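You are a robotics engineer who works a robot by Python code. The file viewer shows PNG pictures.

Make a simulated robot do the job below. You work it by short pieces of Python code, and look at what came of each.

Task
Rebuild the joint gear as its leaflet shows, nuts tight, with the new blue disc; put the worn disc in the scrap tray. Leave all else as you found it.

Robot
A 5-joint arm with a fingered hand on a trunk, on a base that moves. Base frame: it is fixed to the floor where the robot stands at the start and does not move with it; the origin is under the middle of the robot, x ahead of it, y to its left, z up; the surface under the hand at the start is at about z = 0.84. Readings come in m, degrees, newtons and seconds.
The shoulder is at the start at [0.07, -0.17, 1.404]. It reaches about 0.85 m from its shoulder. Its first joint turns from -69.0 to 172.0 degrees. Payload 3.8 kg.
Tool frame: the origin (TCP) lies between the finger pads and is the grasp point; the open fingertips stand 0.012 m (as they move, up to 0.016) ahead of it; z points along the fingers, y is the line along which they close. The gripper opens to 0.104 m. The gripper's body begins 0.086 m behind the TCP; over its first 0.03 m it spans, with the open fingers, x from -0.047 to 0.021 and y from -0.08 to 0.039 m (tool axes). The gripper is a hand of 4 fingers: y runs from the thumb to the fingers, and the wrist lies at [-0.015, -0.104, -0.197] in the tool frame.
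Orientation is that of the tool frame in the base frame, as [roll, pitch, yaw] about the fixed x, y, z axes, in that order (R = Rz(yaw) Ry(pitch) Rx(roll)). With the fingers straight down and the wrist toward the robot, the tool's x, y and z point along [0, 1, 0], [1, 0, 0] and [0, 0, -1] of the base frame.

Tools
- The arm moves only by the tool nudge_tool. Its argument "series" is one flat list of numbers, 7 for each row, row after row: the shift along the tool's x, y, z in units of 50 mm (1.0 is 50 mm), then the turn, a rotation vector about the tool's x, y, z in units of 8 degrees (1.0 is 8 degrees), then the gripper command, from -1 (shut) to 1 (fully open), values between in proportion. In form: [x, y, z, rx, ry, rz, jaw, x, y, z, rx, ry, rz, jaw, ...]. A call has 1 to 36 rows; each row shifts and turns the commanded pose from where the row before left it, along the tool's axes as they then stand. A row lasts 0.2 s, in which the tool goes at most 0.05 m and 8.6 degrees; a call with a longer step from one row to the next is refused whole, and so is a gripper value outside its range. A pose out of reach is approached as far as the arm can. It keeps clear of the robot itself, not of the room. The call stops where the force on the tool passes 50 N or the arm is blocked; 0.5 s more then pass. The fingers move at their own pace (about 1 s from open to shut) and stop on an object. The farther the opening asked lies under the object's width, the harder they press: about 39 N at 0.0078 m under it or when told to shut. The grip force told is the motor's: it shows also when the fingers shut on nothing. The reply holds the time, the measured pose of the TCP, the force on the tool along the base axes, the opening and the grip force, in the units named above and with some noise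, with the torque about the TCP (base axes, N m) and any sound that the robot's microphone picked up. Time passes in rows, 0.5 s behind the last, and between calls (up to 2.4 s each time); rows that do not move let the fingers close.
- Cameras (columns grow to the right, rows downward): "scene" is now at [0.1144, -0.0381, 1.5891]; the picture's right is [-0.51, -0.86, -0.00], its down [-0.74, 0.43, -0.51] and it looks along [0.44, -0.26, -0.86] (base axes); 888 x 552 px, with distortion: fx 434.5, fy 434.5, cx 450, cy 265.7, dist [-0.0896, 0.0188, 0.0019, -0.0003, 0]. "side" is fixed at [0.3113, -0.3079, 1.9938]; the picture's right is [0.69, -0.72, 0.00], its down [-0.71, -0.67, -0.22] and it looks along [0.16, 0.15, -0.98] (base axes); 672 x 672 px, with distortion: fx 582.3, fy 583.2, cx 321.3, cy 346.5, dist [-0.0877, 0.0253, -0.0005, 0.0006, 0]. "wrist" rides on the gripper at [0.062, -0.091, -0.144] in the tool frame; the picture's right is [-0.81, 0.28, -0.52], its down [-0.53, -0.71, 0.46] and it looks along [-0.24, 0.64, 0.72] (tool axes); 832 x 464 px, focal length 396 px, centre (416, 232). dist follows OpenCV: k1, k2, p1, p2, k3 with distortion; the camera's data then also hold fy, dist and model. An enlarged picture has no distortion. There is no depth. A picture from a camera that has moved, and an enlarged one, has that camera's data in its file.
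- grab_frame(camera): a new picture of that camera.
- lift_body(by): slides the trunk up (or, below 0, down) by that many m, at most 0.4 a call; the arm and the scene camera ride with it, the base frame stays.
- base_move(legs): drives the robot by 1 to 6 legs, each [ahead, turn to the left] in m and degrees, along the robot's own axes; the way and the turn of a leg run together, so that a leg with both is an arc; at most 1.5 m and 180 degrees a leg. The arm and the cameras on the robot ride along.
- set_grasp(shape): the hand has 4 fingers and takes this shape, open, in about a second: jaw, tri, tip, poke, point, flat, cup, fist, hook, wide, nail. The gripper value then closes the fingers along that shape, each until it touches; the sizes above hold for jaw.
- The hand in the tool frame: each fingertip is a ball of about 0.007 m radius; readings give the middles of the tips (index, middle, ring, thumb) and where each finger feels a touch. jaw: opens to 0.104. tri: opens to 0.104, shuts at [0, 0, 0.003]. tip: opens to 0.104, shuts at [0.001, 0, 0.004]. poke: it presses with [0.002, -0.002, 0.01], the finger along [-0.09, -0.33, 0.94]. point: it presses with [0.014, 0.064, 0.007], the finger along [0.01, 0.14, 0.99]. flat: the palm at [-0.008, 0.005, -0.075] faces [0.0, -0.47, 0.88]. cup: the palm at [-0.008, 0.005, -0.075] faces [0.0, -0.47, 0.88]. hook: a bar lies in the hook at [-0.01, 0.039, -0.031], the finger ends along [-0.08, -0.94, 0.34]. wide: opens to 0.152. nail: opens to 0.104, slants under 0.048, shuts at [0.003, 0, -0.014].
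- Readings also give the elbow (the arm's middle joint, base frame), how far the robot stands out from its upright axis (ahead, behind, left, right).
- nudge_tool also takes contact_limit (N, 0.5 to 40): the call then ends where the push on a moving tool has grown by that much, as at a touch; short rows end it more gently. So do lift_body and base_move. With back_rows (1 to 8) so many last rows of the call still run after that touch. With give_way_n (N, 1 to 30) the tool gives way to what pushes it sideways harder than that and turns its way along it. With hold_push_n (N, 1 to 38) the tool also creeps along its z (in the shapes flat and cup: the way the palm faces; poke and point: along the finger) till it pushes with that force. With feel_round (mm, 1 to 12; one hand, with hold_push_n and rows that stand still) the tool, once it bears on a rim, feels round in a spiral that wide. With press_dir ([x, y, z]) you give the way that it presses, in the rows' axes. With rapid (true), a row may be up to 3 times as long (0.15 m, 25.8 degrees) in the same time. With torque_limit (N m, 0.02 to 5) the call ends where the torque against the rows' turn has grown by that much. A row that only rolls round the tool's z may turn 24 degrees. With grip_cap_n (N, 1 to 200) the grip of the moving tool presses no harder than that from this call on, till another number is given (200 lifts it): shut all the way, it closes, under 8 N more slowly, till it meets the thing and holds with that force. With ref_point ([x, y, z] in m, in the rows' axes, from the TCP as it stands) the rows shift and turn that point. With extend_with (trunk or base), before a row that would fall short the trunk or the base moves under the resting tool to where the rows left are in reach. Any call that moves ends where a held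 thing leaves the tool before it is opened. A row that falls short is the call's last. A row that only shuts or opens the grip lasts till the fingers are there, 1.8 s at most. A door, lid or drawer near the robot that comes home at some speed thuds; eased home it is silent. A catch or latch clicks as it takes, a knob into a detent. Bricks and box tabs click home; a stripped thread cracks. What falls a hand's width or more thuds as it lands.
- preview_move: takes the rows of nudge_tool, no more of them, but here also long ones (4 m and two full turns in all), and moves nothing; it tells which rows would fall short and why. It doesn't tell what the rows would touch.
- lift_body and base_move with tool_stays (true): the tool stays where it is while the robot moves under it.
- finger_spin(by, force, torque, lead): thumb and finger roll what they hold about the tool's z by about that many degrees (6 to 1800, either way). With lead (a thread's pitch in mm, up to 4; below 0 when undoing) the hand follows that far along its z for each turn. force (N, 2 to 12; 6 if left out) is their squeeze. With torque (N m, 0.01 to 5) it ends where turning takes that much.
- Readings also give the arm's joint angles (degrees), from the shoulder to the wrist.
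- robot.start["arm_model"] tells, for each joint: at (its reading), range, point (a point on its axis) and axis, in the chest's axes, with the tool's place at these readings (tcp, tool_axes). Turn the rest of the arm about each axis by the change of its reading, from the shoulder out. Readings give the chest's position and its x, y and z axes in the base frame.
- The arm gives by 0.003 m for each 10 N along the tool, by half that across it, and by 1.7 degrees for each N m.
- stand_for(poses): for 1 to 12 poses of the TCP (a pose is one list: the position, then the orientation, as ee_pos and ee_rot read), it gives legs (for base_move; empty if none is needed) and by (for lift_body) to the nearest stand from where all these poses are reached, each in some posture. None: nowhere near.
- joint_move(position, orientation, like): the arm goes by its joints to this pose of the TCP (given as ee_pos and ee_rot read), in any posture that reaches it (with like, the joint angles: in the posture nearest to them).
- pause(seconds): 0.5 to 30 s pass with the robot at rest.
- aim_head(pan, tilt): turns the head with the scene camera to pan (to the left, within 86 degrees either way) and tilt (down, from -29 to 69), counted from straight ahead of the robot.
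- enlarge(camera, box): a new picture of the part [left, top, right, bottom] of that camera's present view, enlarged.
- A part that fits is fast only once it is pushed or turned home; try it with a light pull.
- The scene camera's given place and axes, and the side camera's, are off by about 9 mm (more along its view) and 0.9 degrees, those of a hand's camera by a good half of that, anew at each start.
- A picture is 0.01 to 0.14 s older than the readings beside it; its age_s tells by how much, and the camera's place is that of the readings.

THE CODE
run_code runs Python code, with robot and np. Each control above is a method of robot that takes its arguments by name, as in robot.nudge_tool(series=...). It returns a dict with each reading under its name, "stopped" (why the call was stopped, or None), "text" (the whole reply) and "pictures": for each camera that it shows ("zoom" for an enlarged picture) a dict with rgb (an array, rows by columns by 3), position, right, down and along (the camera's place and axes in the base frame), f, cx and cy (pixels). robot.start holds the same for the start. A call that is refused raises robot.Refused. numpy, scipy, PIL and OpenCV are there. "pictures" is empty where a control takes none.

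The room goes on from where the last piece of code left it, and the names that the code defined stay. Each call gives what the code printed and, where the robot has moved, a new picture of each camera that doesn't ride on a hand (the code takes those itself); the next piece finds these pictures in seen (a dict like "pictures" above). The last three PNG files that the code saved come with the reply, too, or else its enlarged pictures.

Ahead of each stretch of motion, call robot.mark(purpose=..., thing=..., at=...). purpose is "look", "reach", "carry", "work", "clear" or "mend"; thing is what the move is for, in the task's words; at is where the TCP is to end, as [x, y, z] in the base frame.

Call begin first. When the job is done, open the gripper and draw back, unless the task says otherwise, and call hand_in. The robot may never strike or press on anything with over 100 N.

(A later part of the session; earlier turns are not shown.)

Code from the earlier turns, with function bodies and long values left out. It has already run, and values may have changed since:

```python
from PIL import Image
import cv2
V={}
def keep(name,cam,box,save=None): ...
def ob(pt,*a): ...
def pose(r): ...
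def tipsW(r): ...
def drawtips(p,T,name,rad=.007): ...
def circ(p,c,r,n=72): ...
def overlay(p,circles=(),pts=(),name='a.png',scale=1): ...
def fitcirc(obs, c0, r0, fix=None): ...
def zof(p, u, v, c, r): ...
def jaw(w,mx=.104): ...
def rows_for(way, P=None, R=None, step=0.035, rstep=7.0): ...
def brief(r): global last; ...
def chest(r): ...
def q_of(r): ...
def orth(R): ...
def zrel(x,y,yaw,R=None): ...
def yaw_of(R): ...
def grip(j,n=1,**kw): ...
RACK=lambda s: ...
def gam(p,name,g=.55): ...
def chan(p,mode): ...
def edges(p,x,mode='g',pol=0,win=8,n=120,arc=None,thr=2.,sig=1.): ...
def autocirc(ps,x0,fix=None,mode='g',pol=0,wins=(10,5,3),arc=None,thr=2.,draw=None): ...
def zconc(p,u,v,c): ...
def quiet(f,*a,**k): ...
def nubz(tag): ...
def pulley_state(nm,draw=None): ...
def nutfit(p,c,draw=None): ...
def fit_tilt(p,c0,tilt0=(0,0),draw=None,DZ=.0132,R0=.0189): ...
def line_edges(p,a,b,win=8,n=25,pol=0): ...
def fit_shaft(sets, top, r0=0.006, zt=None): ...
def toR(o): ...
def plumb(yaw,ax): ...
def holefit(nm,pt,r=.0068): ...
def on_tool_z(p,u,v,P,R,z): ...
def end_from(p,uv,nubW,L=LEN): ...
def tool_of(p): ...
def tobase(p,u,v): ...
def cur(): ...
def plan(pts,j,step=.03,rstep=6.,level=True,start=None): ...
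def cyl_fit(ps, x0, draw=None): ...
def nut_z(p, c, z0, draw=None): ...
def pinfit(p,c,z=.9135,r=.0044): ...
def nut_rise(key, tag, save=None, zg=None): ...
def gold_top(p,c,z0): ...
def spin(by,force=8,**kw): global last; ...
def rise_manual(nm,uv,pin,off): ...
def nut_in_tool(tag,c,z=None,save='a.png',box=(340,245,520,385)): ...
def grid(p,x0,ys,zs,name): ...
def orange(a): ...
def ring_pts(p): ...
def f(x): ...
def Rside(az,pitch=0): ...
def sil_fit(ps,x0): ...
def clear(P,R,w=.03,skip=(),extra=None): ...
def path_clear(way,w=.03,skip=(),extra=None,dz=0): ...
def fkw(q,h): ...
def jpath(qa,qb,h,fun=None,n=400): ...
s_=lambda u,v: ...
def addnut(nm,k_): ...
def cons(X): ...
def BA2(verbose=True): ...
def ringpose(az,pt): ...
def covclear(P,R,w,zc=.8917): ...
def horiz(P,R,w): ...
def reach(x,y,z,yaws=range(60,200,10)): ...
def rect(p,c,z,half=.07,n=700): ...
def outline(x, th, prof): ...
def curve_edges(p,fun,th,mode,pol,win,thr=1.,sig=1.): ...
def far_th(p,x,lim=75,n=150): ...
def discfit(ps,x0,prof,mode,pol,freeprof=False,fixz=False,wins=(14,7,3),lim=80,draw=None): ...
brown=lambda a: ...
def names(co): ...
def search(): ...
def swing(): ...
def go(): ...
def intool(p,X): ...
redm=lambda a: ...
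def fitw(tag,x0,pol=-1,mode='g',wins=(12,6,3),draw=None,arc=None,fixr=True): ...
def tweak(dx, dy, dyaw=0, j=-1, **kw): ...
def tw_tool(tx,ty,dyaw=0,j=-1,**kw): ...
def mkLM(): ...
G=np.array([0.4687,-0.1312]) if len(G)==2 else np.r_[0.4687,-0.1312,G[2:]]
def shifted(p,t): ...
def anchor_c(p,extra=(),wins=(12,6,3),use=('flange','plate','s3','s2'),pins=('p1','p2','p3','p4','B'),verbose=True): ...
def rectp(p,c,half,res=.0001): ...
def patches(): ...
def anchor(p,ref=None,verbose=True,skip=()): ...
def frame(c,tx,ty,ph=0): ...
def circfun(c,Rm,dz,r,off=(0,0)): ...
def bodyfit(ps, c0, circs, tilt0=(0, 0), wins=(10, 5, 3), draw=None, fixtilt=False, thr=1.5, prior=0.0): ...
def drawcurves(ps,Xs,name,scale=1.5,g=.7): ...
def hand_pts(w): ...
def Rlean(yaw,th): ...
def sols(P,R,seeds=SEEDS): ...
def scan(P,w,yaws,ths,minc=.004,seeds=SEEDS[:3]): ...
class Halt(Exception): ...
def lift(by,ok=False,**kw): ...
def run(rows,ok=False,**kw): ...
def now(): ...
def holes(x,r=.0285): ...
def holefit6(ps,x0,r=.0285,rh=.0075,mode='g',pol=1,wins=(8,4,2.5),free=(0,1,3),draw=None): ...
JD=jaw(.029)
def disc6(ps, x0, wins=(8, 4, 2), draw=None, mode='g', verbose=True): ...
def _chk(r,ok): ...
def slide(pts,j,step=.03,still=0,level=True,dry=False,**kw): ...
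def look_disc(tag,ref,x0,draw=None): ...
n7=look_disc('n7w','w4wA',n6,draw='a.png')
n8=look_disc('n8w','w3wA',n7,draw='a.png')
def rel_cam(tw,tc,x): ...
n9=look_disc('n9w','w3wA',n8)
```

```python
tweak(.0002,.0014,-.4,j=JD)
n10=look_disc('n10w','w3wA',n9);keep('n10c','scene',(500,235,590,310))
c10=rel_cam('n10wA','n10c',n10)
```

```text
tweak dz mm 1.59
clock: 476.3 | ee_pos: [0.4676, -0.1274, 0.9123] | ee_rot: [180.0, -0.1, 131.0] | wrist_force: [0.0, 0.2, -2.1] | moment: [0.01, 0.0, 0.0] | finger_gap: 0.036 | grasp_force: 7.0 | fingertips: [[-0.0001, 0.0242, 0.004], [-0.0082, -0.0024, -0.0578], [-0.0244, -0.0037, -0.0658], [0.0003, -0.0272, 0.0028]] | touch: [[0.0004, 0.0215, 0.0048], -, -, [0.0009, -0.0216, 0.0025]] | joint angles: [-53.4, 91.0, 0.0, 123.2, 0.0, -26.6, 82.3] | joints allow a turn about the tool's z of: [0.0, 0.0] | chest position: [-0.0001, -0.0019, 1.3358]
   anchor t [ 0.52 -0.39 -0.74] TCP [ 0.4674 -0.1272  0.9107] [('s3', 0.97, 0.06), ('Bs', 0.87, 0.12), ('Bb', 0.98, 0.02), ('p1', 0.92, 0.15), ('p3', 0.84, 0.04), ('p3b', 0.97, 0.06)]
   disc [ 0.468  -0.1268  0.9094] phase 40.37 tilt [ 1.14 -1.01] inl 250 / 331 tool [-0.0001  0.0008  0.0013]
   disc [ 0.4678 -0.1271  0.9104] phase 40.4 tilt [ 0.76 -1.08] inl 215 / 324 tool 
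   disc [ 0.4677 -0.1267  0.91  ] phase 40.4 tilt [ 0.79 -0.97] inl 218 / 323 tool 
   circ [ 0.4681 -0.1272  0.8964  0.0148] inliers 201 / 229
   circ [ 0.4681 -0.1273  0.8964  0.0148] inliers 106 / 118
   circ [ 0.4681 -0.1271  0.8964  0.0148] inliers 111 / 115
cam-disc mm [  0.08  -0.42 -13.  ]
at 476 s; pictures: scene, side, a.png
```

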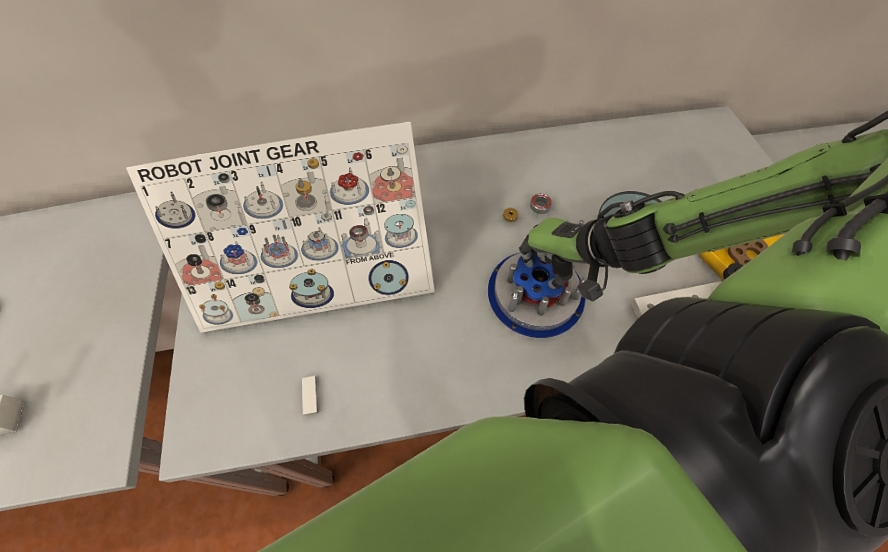

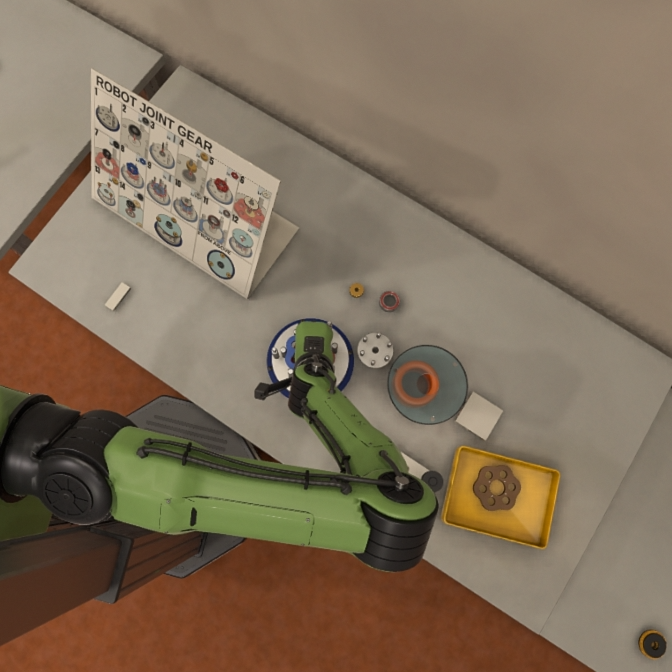

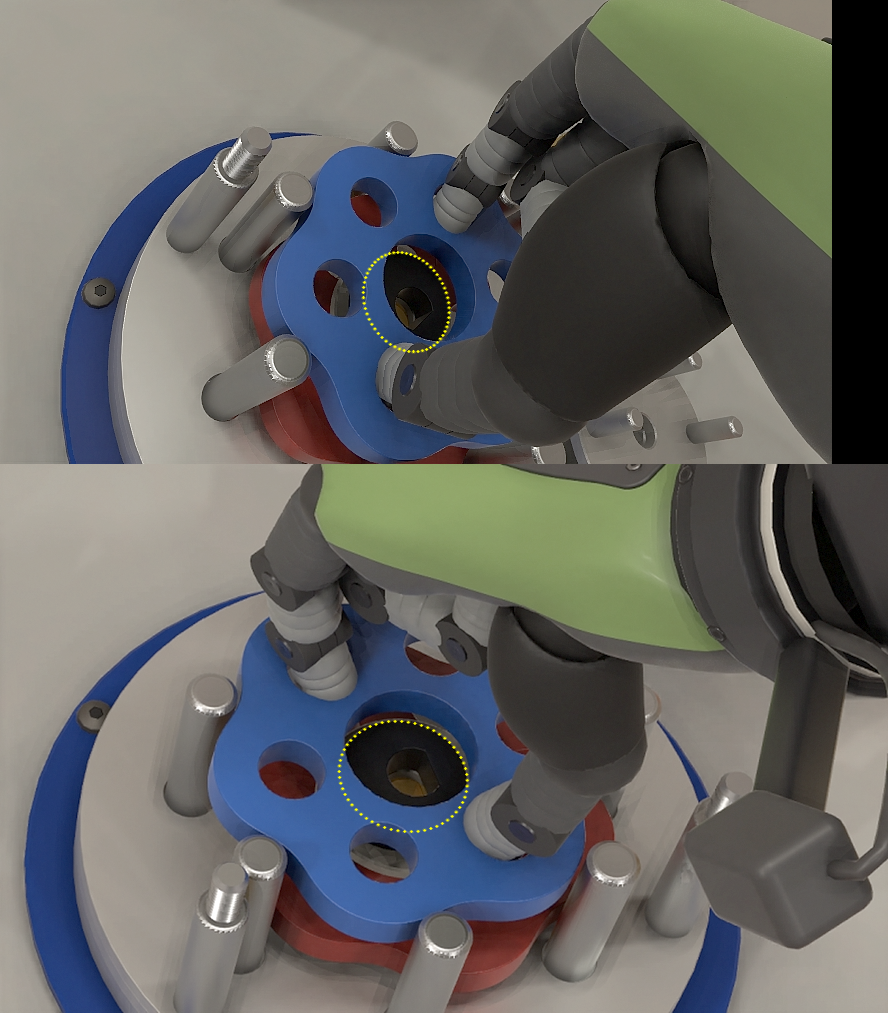

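```python
tweak(0,-.0005,.3,j=JD)
n11=look_disc('n11w','w3wA',n10);keep('n11c','scene',(500,235,590,310))
c11=rel_cam('n11wA','n11c',n11)
bot=n11[:2]-.0098*np.array([n11[5],-n11[4]]);print('bottom offset mm',(c11[:2]-bot)*1000)
```

```text
tweak dz mm -0.65
clock: 476.7 | ee_pos: [0.4689, -0.1268, 0.9123] | ee_rot: [180.0, -0.1, 131.0] | wrist_force: [-0.6, -0.3, 0.2] | moment: [0.0, -0.02, 0.0] | finger_gap: 0.036 | grasp_force: 6.9 | fingertips: [[-0.0001, 0.0242, 0.004], [-0.0082, -0.0024, -0.0578], [-0.0244, -0.0037, -0.0658], [0.0003, -0.0272, 0.0028]] | touch: [[-0.0003, 0.0212, 0.0046], -, -, [0.0009, -0.0208, 0.0035]] | joint angles: [-53.4, 90.9, 0.0, 123.1, 0.0, -26.5, 82.3] | joints allow a turn about the tool's z of: [0.0, 0.0] | chest position: [-0.0001, -0.002, 1.3358]
   anchor t [0.55 0.6  0.16] TCP [ 0.4678 -0.128   0.91  ] [('s3', 0.97, 0.1), ('Bs', 0.87, 0.03), ('Bb', 0.98, 0.05), ('p1', 0.95, 0.04), ('p2', 0.75, 0.06), ('p3', 0.84, 0.08), ('p3b', 0.97, 0.02)]
   disc [ 0.4684 -0.1275  0.9087] phase 40.14 tilt [ 1.28 -0.64] inl 262 / 340 tool [-0.      0.0007  0.0013]
   disc [ 0.4671 -0.1274  0.9114] phase 40.13 tilt [ 0.93 -0.38] inl 221 / 327 tool 
   disc [ 0.4684 -0.1275  0.9088] phase 40.13 tilt [ 0.94 -0.36] inl 224 / 319 tool 
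   circ [ 0.4683 -0.1273  0.896   0.0148] inliers 217 / 229
   circ [ 0.4683 -0.1273  0.896   0.0148] inliers 116 / 120
   circ [ 0.4683 -0.1272  0.896   0.0148] inliers 111 / 117
cam-disc mm [ -0.12   0.24 -12.68]
bottom offset mm [-0.2282  0.0261]
at 477 s; pictures: scene, side, a.png
```

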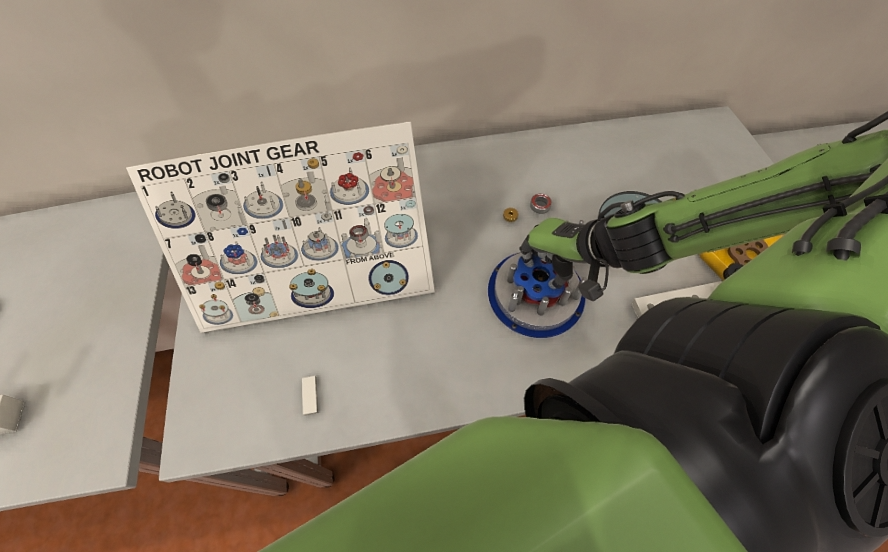

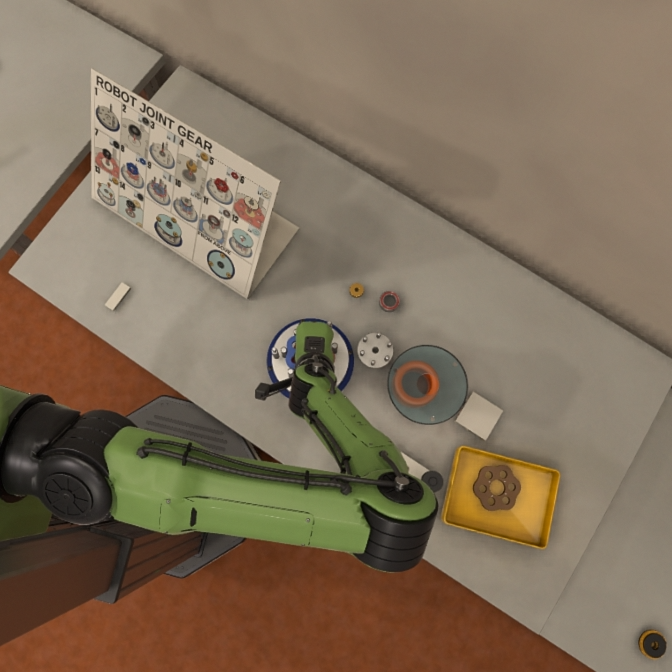

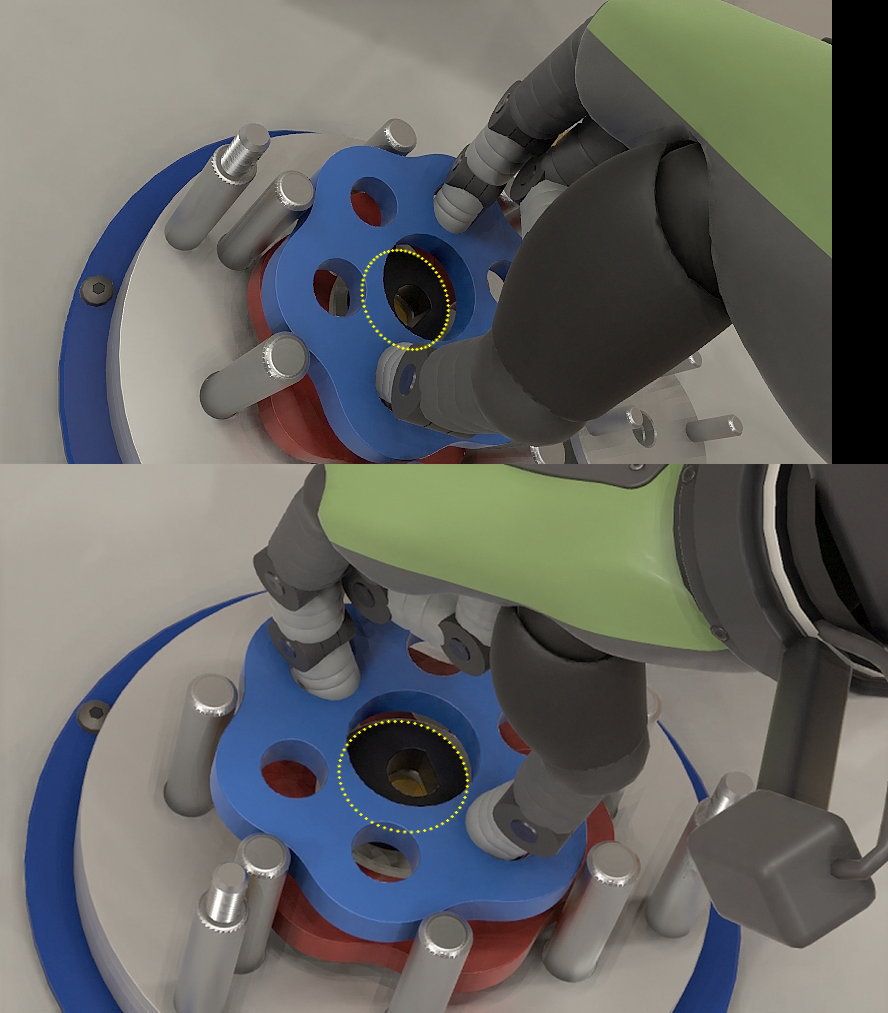

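```python
lift(-0.0145,contact_limit=2.5,ok=True)
n12=look_disc('n12w','w3wA',n11,draw='a.png')
keep('n12c','scene',(500,235,590,310));gam(V['n12c'],'b.png',.7)
```

```text
clock: 478.5 | ee_pos: [0.4671, -0.128, 0.8975] | ee_rot: [180.0, -0.1, 131.0] | wrist_force: [-0.6, -0.1, -1.1] | moment: [0.02, 0.0, -0.01] | finger_gap: 0.0331 | grasp_force: 6.5 | fingertips: [[0.0003, 0.0241, 0.0046], [-0.0082, -0.0024, -0.0578], [-0.0244, -0.0037, -0.0658], [0.0001, -0.0253, 0.0028]] | touch: [[0.0, 0.0204, 0.0039], -, -, [-0.0005, -0.0209, 0.0036]] | joint angles: [-53.4, 91.0, 0.0, 123.0, 0.0, -26.4, 82.3] | chest position: [0.0007, -0.0007, 1.3211] | stopped: the force on the tool changed by as much as was asked; the commanded pose is now the measured one
   anchor t [ 1.12 -0.1   0.43] TCP [ 0.4686 -0.1281  0.8972] [('s3', 0.98, 0.11), ('B', 0.88, 0.06), ('Bs', 0.93, 0.05), ('Bb', 0.98, 0.01), ('p1', 0.98, 0.17), ('p3', 0.85, 0.09), ('p3b', 0.97, 0.08)]
   disc [ 0.4693 -0.1275  0.897 ] phase 40.32 tilt [0.14 0.27] inl 245 / 334 tool [0.     0.0009 0.0001]
at 478 s; pictures: scene, side, a.png, b.png
```

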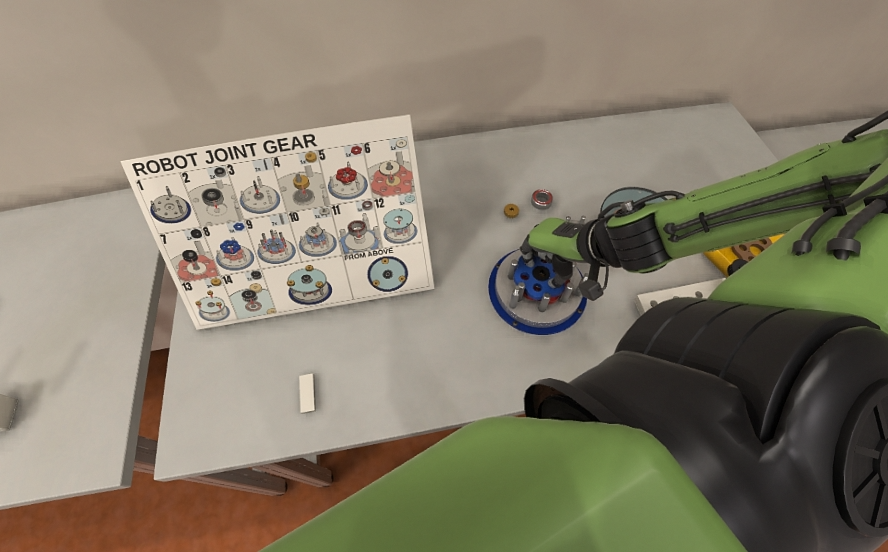

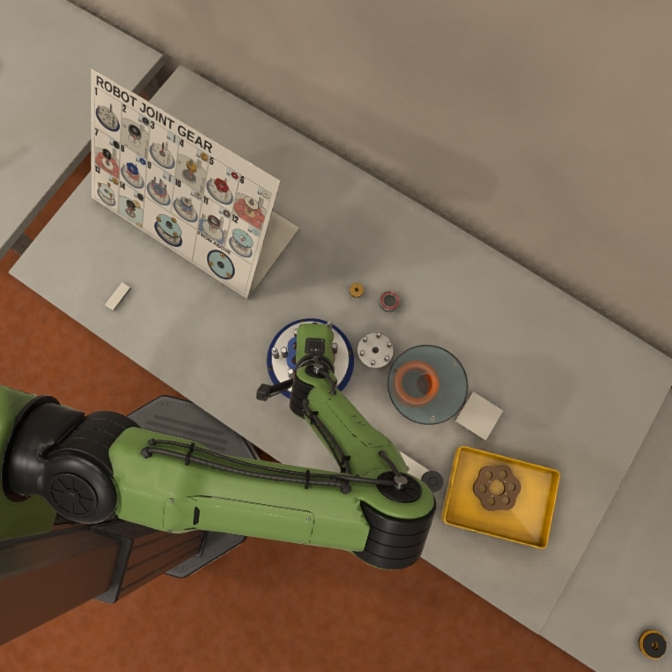

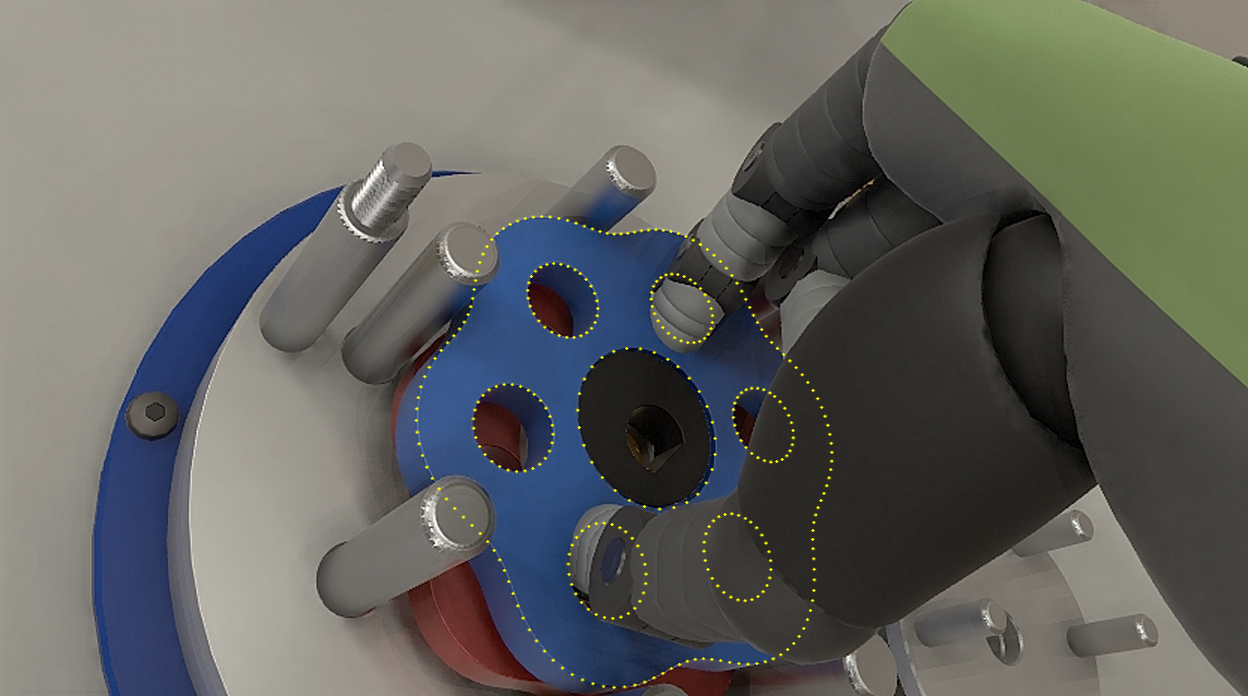

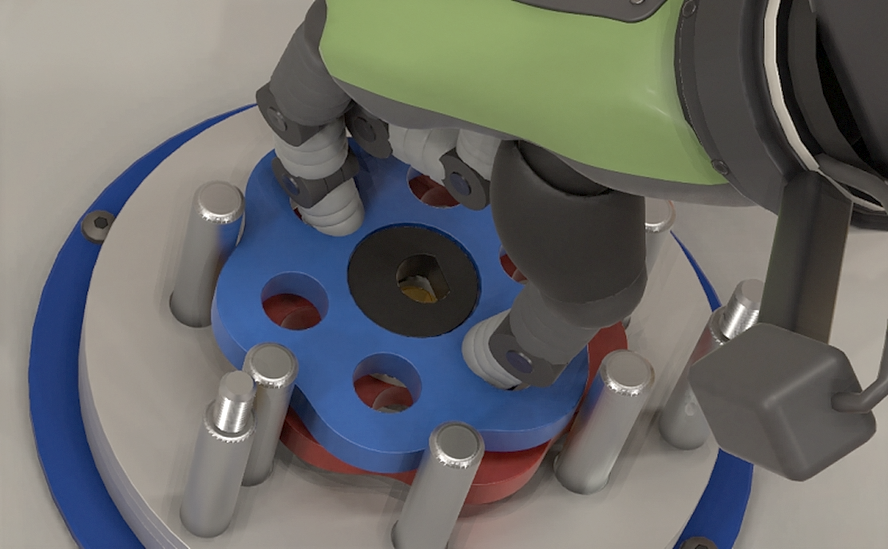

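```python
keep('n12z','wrist',(395,290,495,360));V['n12zA']=shifted(V['n12z'],np.array(V['n12wA']['position'])-np.array(V['n12w']['position']))
def rview(p,c,z,half=.02,g=.45,n=600):
    im=rect(p,c,z,half,n);im=(255*(im/255.)**g).clip(0,255).astype(np.uint8).copy()
    s=n/(2*half);cv2.circle(im,(n//2,n//2),int(.0062*s),(255,255,0),1);cv2.drawMarker(im,(n//2,n//2),(255,0,0),cv2.MARKER_CROSS,12,1);return im
Image.fromarray(np.hstack([rview(V['w1wA'],G,.8952),rview(V['n12zA'],G,.8960),rview(V['r3s'],G,.8951)])).save('a.png')
```

```text
at 478 s; pictures: a.png
```

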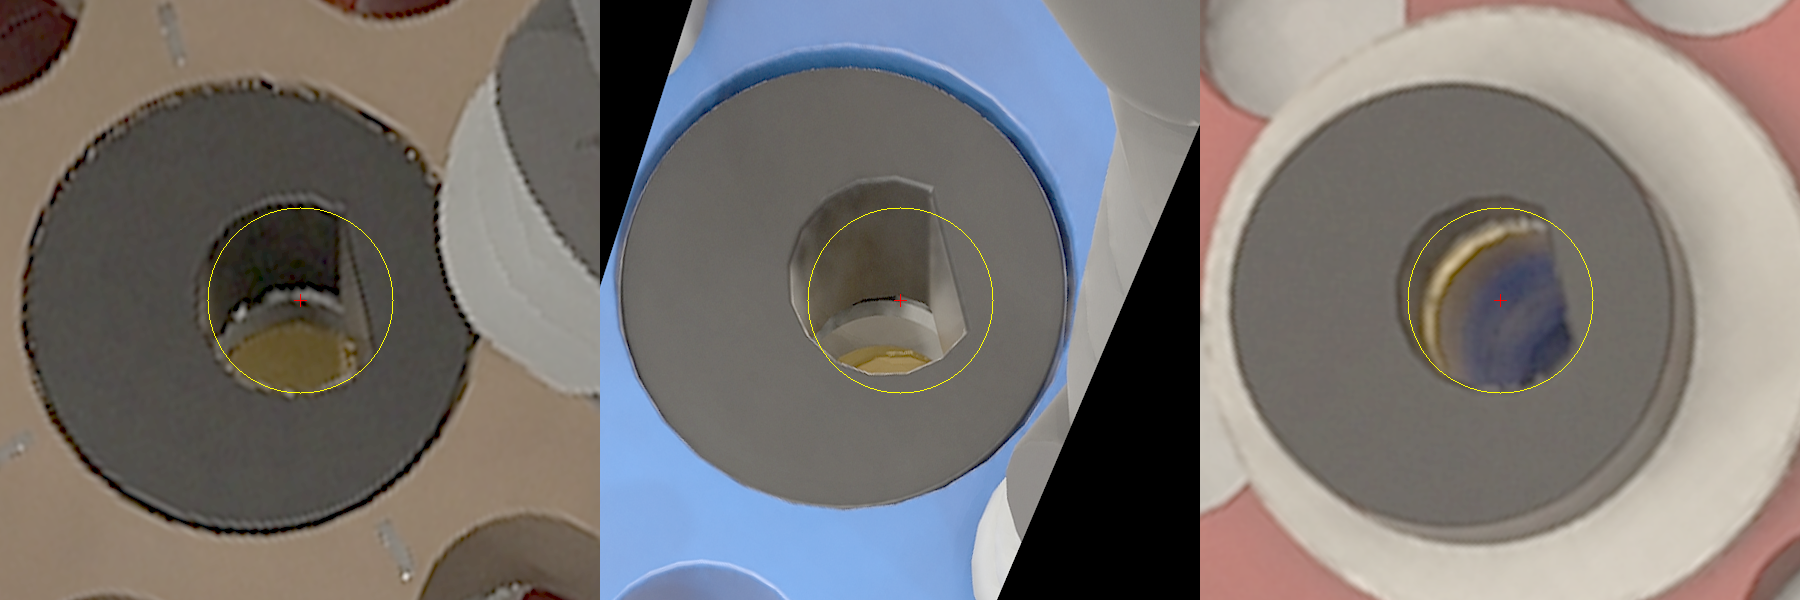

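```python
robot.mark(purpose='work',thing='new blue disc',at=[0.4675,-0.1288,0.8965])
tweak(-.0013,-.0006,1.0,j=JD)
n13=look_disc('n13w','w3wA',n12)
keep('n13z','wrist',(395,290,495,360));V['n13zA']=shifted(V['n13z'],np.array(V['n13wA']['position'])-np.array(V['n13w']['position']))
Image.fromarray(np.hstack([rview(V['w1wA'],G,.8952),rview(V['n13zA'],G,.8960)])).save('a.png')
```

```text
tweak dz mm -1.6
clock: 478.9 | ee_pos: [0.4688, -0.1266, 0.8975] | ee_rot: [-180.0, -0.2, 131.7] | wrist_force: [0.9, 0.8, 0.7] | moment: [-0.03, 0.07, 0.0] | finger_gap: 0.0331 | grasp_force: 6.7 | fingertips: [[0.0003, 0.0241, 0.0046], [-0.0082, -0.0024, -0.0578], [-0.0244, -0.0037, -0.0658], [0.0001, -0.0253, 0.0028]] | touch: [[0.0, 0.021, 0.0032], -, -, [0.0005, -0.0211, 0.0026]] | joint angles: [-53.5, 90.9, 0.0, 122.7, 0.0, -25.5, 81.5] | joints allow a turn about the tool's z of: [0.0, 0.0] | chest position: [0.0006, -0.0005, 1.3211]
   anchor t [ 0.93 -0.    0.23] TCP [ 0.468  -0.1278  0.8966] [('s3', 0.98, 0.08), ('B', 0.8, 0.94), ('Bs', 0.9, 0.06), ('Bb', 0.98, 0.11), ('p1', 0.96, 0.54), ('p3', 0.83, 0.33), ('p3b', 0.96, 0.34)]
   disc [ 0.4689 -0.1272  0.8962] phase 41.34 tilt [ 0.22 -0.41] inl 239 / 327 tool [-0.0002  0.0011  0.0004]
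at 479 s; pictures: scene, side, a.png
```

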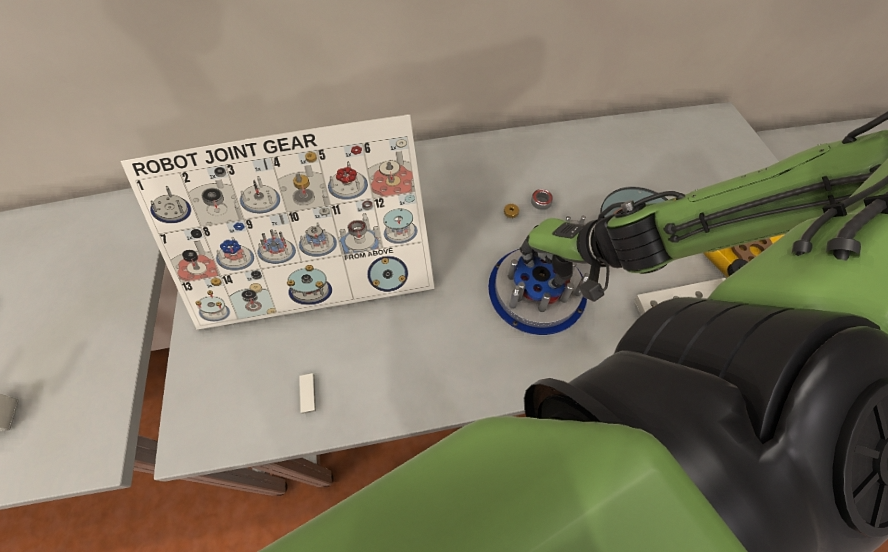

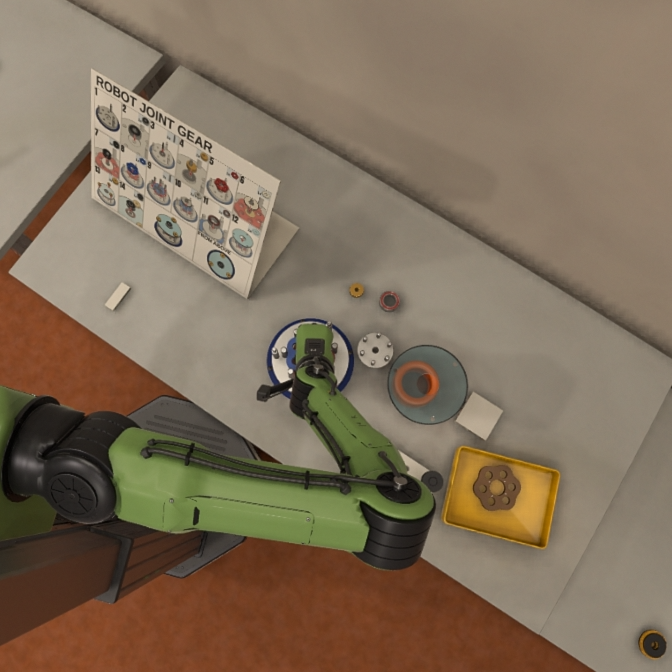

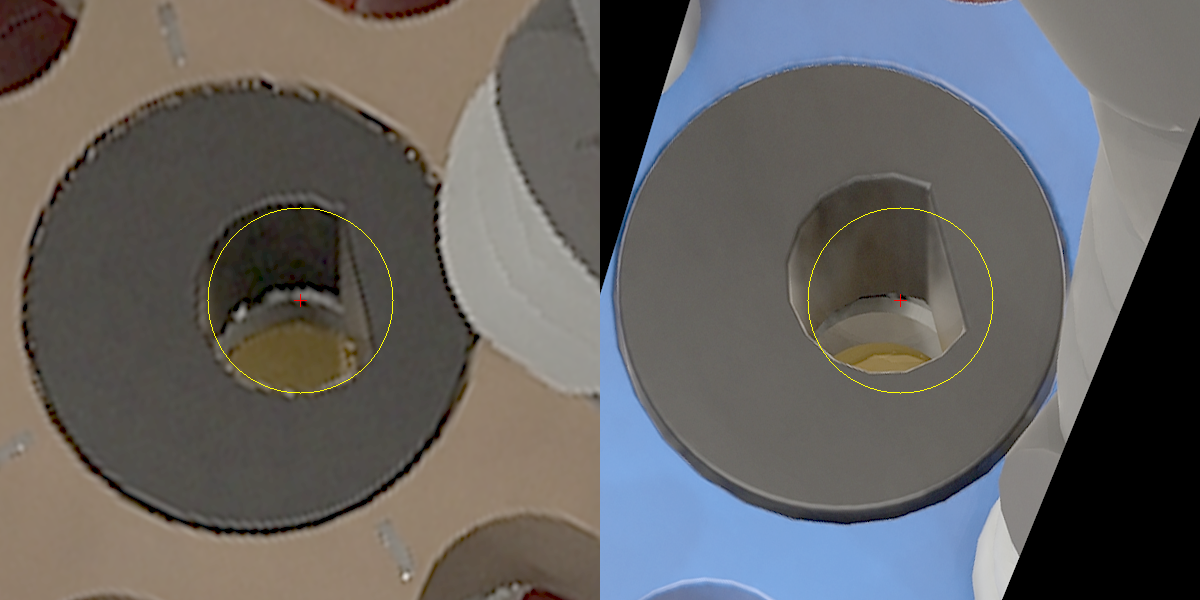

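```python
def cambore(tz,x0=(.469,-.1273,.8965)):
    c=autocirc([V[tz]],[*x0,.0148],fix={3:.0148},pol=1,wins=(25,10,5),arc=(-40,140));
    b=autocirc([V[tz]],[c[0]+.0007,c[1]-.003,c[2],.0065],fix={2:c[2]},pol=0,wins=(14,7,4),arc=(-20,215));print('   bore-G mm',((b[:2]-G[:2])*1000).round(2));return c,b
cambore('n13zA')
lift(.0012)
tweak(-.0006,-.0009,0,j=JD)
n14=look_disc('n14w','w3wA',n13)
keep('n14z','wrist',(395,290,495,360));V['n14zA']=shifted(V['n14z'],np.array(V['n14wA']['position'])-np.array(V['n14w']['position']))
c_,b_=cambore('n14zA')
Image.fromarray(np.hstack([rview(V['w1wA'],G,.8960),rview(V['n14zA'],G,c_[2])])).save('a.png')
```

```text
circ [ 0.4644 -0.1277  0.9019  0.0148] inliers 95 / 102
   circ [ 0.4656 -0.1304  0.9019  0.0063] inliers 115 / 120
   bore-G mm [-3.11  0.81]
clock: 479.5 | ee_pos: [0.4685, -0.1286, 0.8985] | ee_rot: [-179.9, -0.1, 132.0] | wrist_force: [0.0, 0.6, -0.9] | moment: [-0.02, 0.01, -0.03] | finger_gap: 0.0328 | grasp_force: 7.2 | fingertips: [[0.0003, 0.0241, 0.0046], [-0.0082, -0.0024, -0.0578], [-0.0244, -0.0037, -0.0658], [0.0001, -0.0253, 0.0028]] | touch: [[-0.0001, 0.0214, 0.0038], -, -, [0.0005, -0.0207, 0.0028]] | joint angles: [-53.5, 90.9, 0.0, 122.6, 0.0, -25.4, 81.5] | chest position: [0.0019, 0.0007, 1.3222]
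   tweak dz mm -1.0
clock: 479.9 | ee_pos: [0.4662, -0.1284, 0.8976] | ee_rot: [180.0, -0.1, 132.0] | wrist_force: [0.1, 0.4, 0.3] | moment: [0.0, 0.01, -0.01] | finger_gap: 0.0328 | grasp_force: 6.8 | fingertips: [[0.0003, 0.0241, 0.0046], [-0.0082, -0.0024, -0.0578], [-0.0244, -0.0037, -0.0658], [0.0001, -0.0253, 0.0028]] | touch: [[0.0, 0.0209, 0.0045], -, -, [0.0, -0.0213, 0.0028]] | joint angles: [-53.5, 90.7, 0.0, 122.7, 0.0, -25.5, 81.2] | joints allow a turn about the tool's z of: [0.0, 0.0] | chest position: [0.0017, 0.0007, 1.3222]
   anchor t [ 0.42  0.03 -0.44] TCP [ 0.4668 -0.129   0.8964] [('s3', 0.97, 0.08), ('Bs', 0.83, 0.02), ('Bb', 0.98, 0.04), ('p1', 0.97, 0.01), ('p3', 0.83, 1.41), ('p3b', 0.96, 0.01)]
   disc [ 0.4678 -0.1284  0.8962] phase 41.51 tilt [ 0.12 -0.29] inl 230 / 325 tool [-0.0003  0.0011  0.0002]
   circ [ 0.4634 -0.1288  0.9017  0.0148] inliers 98 / 100
   circ [ 0.4646 -0.1314  0.9017  0.0063] inliers 112 / 120
   bore-G mm [-4.1 -0.2]
at 480 s; pictures: scene, side, a.png
```

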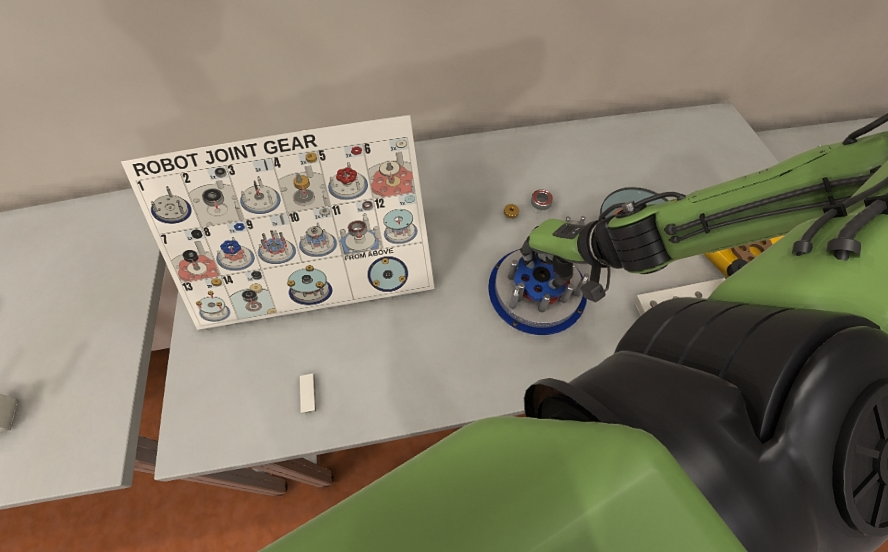

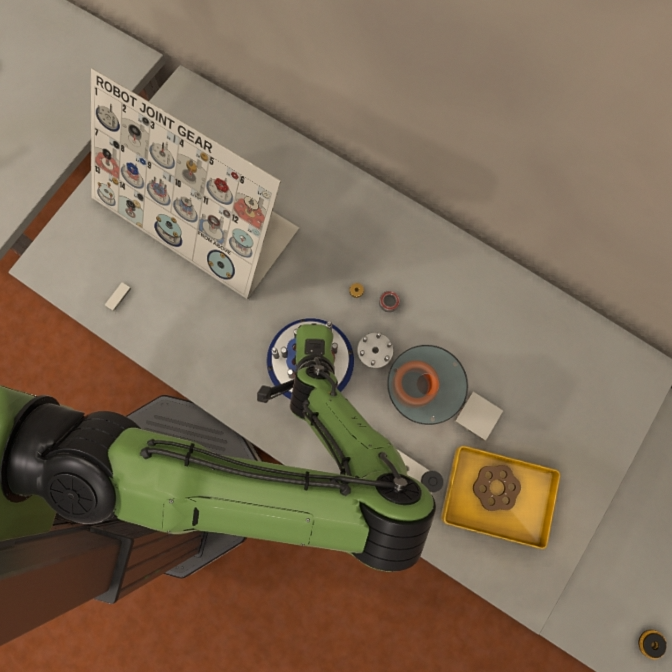

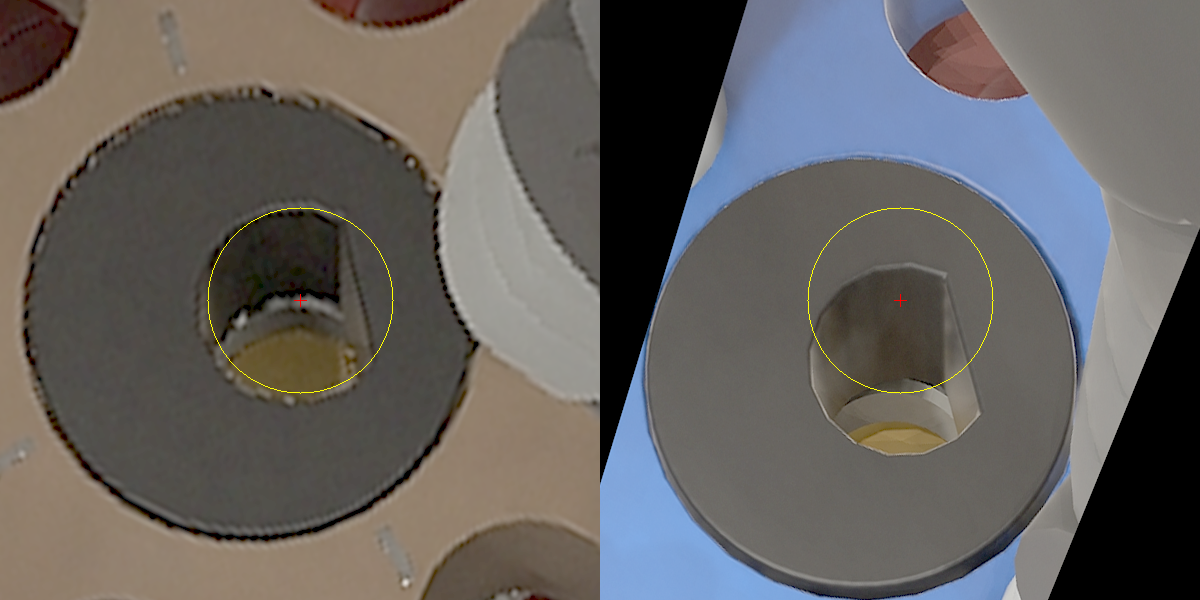

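```python
robot.mark(purpose='clear',thing='new blue disc',at=[0.467,-0.129,0.95])
grip(jaw(.041),1)
lift(0.012,contact_limit=3)
keep('n15w','wrist',(230,150,630,430));V['n15wA']=anchor(V['n15w'],V['n7wA'])
n15=disc6([V['n15wA']],n14,wins=(8,4,2),draw='c.png')
keep('k1s','side',(350,325,402,377));keep('k1c','scene',(548,205,604,262))
pins0=None
gam(V['k1s'],'a.png',.8);gam(V['k1c'],'b.png',.8)
```

```text
clock: 481.3 | ee_pos: [0.468, -0.1278, 0.8966] | ee_rot: [180.0, -0.1, 132.0] | wrist_force: [1.0, 0.6, 0.1] | mean force: [0.76, 0.33, 0.61] | moment: [-0.02, -0.02, -0.03] | finger_gap: 0.0398 | grasp_force: 0.0 | fingertips: [[-0.0004, 0.0258, 0.0042], [-0.0082, -0.0024, -0.0578], [-0.0244, -0.0037, -0.0658], [-0.0005, -0.0281, 0.0028]] | touch: [[0.0013, 0.0347, -0.0006], -, -, [-0.0006, -0.0361, -0.0002]] | joint angles: [-53.5, 90.6, 0.0, 122.6, 0.0, -25.4, 81.1] | joints allow a turn about the tool's z of: [0.0, 0.0] | chest position: [0.0006, -0.0004, 1.3216]
clock: 482.7 | ee_pos: [0.4673, -0.129, 0.9084] | ee_rot: [180.0, -0.1, 132.0] | wrist_force: [1.3, 1.2, -1.0] | moment: [0.01, -0.04, -0.03] | finger_gap: 0.0419 | grasp_force: 0.1 | fingertips: [[0.0003, 0.0275, 0.0045], [-0.0082, -0.0024, -0.0578], [-0.0244, -0.0037, -0.0658], [0.0007, -0.0287, 0.0029]] | touch: [[0.0004, 0.0355, 0.0035], -, -, [-0.0008, -0.0361, 0.0042]] | joint angles: [-53.5, 90.4, 0.0, 122.5, 0.0, -25.3, 80.9] | chest position: [0.0001, 0.0014, 1.3329]
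   anchor t [ 1.51 -0.72 -1.29] TCP [ 0.4671 -0.1294  0.9063] [('s3', 0.97, 0.0), ('Bs', 0.87, 0.06), ('Bb', 0.98, 0.03), ('p1', 0.95, 0.06), ('p2', 0.92, 0.68), ('p3b', 0.92, 0.1)]
   disc [ 0.4657 -0.129   0.8976] phase 44.32 tilt [ 2.85 -0.05] inl 44 / 125 tool [ 0.0012 -0.0008  0.0087]
at 483 s; pictures: scene, side, c.png, a.png, b.png
```

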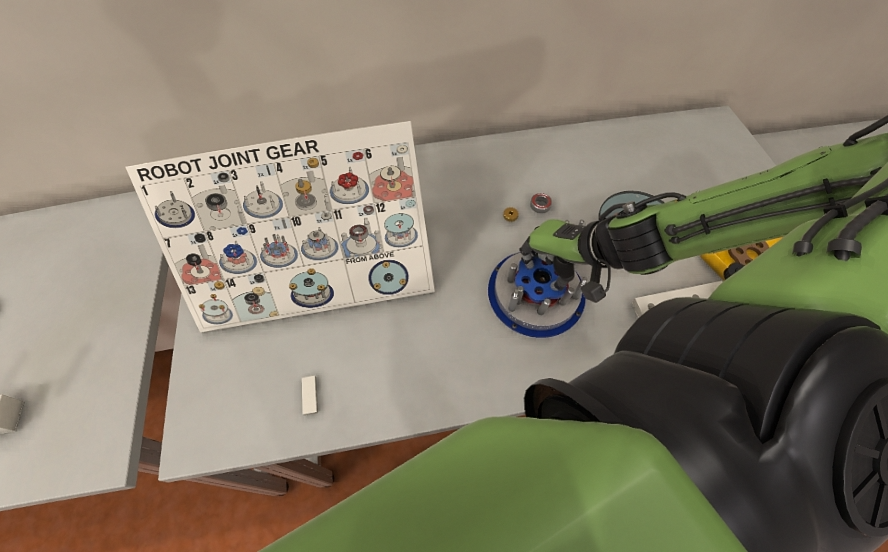

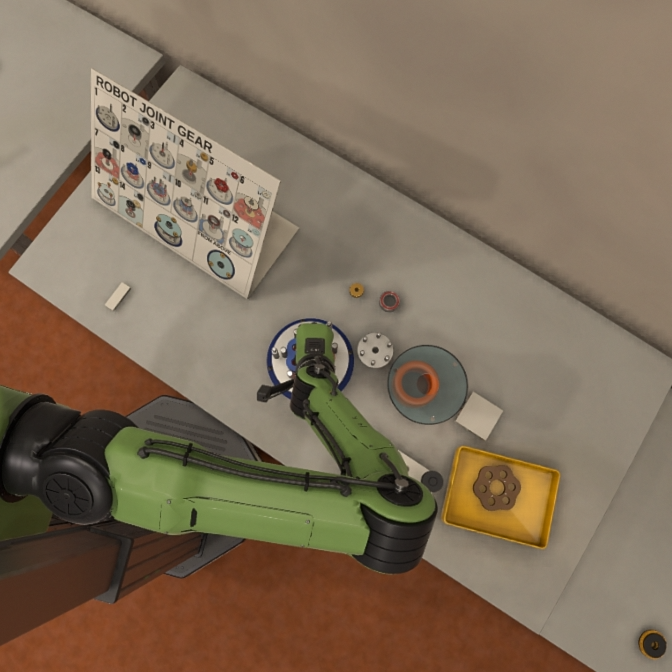

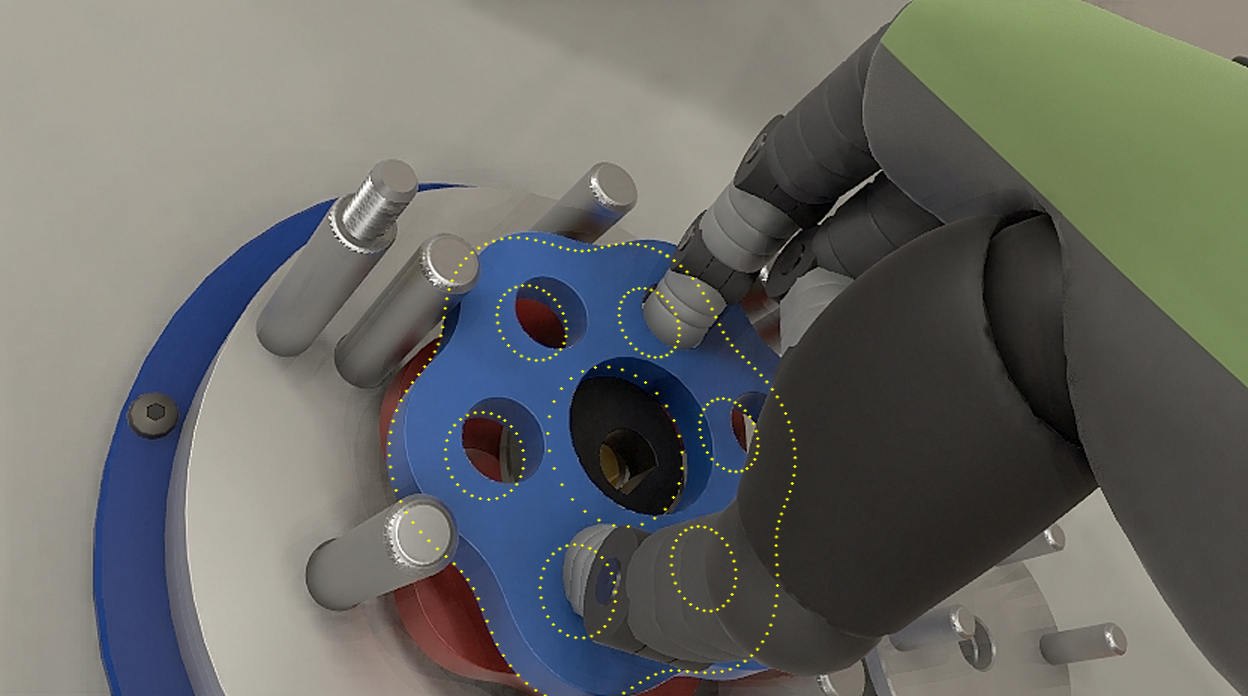

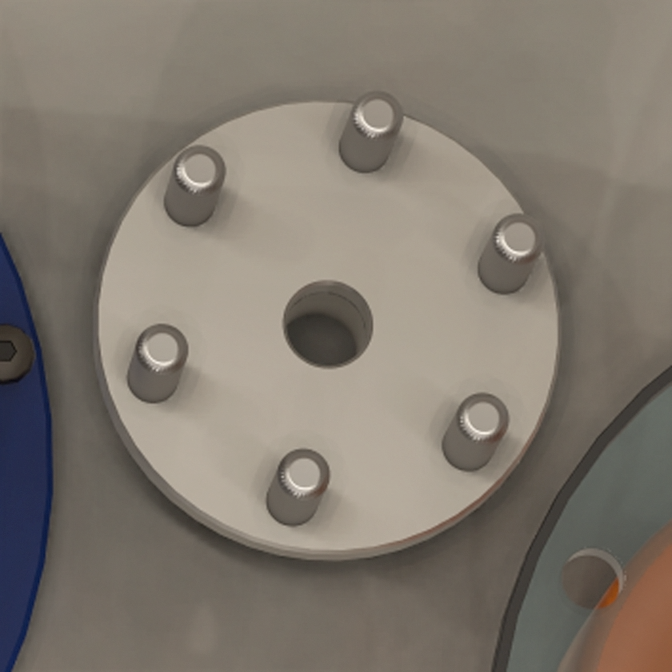

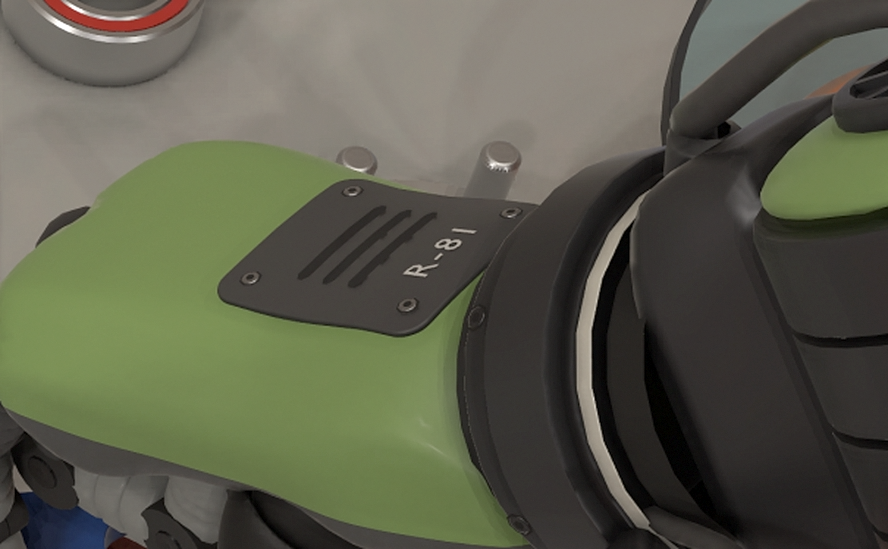

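```python
n15=disc6([V['n15wA']],np.r_[.468,-.1286,.9030,41.5,0,0],wins=(16,8,4,2),draw='a.png')
keep('n15c','scene',(500,235,590,310));gam(V['n15c'],'b.png',.7)
rel_cam('n15wA','n15c',n15);
```

```text
disc [ 0.4663 -0.1295  0.9054] phase 41.59 tilt [-3.91 -1.71] inl 243 / 318 tool [ 0.0004 -0.0006  0.0009]
   disc [ 0.465  -0.1297  0.9083] phase 41.42 tilt [-4.02 -1.28] inl 239 / 328 tool 
   disc [ 0.4665 -0.1296  0.905 ] phase 41.46 tilt [-3.98 -1.4 ] inl 241 / 326 tool 
   circ [ 0.4709 -0.1297  0.8912  0.0148] inliers 95 / 160
   circ [ 0.4709 -0.1297  0.8912  0.0148] inliers 75 / 112
   circ [ 0.4711 -0.1299  0.8912  0.0148] inliers 24 / 50
cam-disc mm [  4.55  -0.17 -14.19]
at 483 s; pictures: b.png, a.png
```

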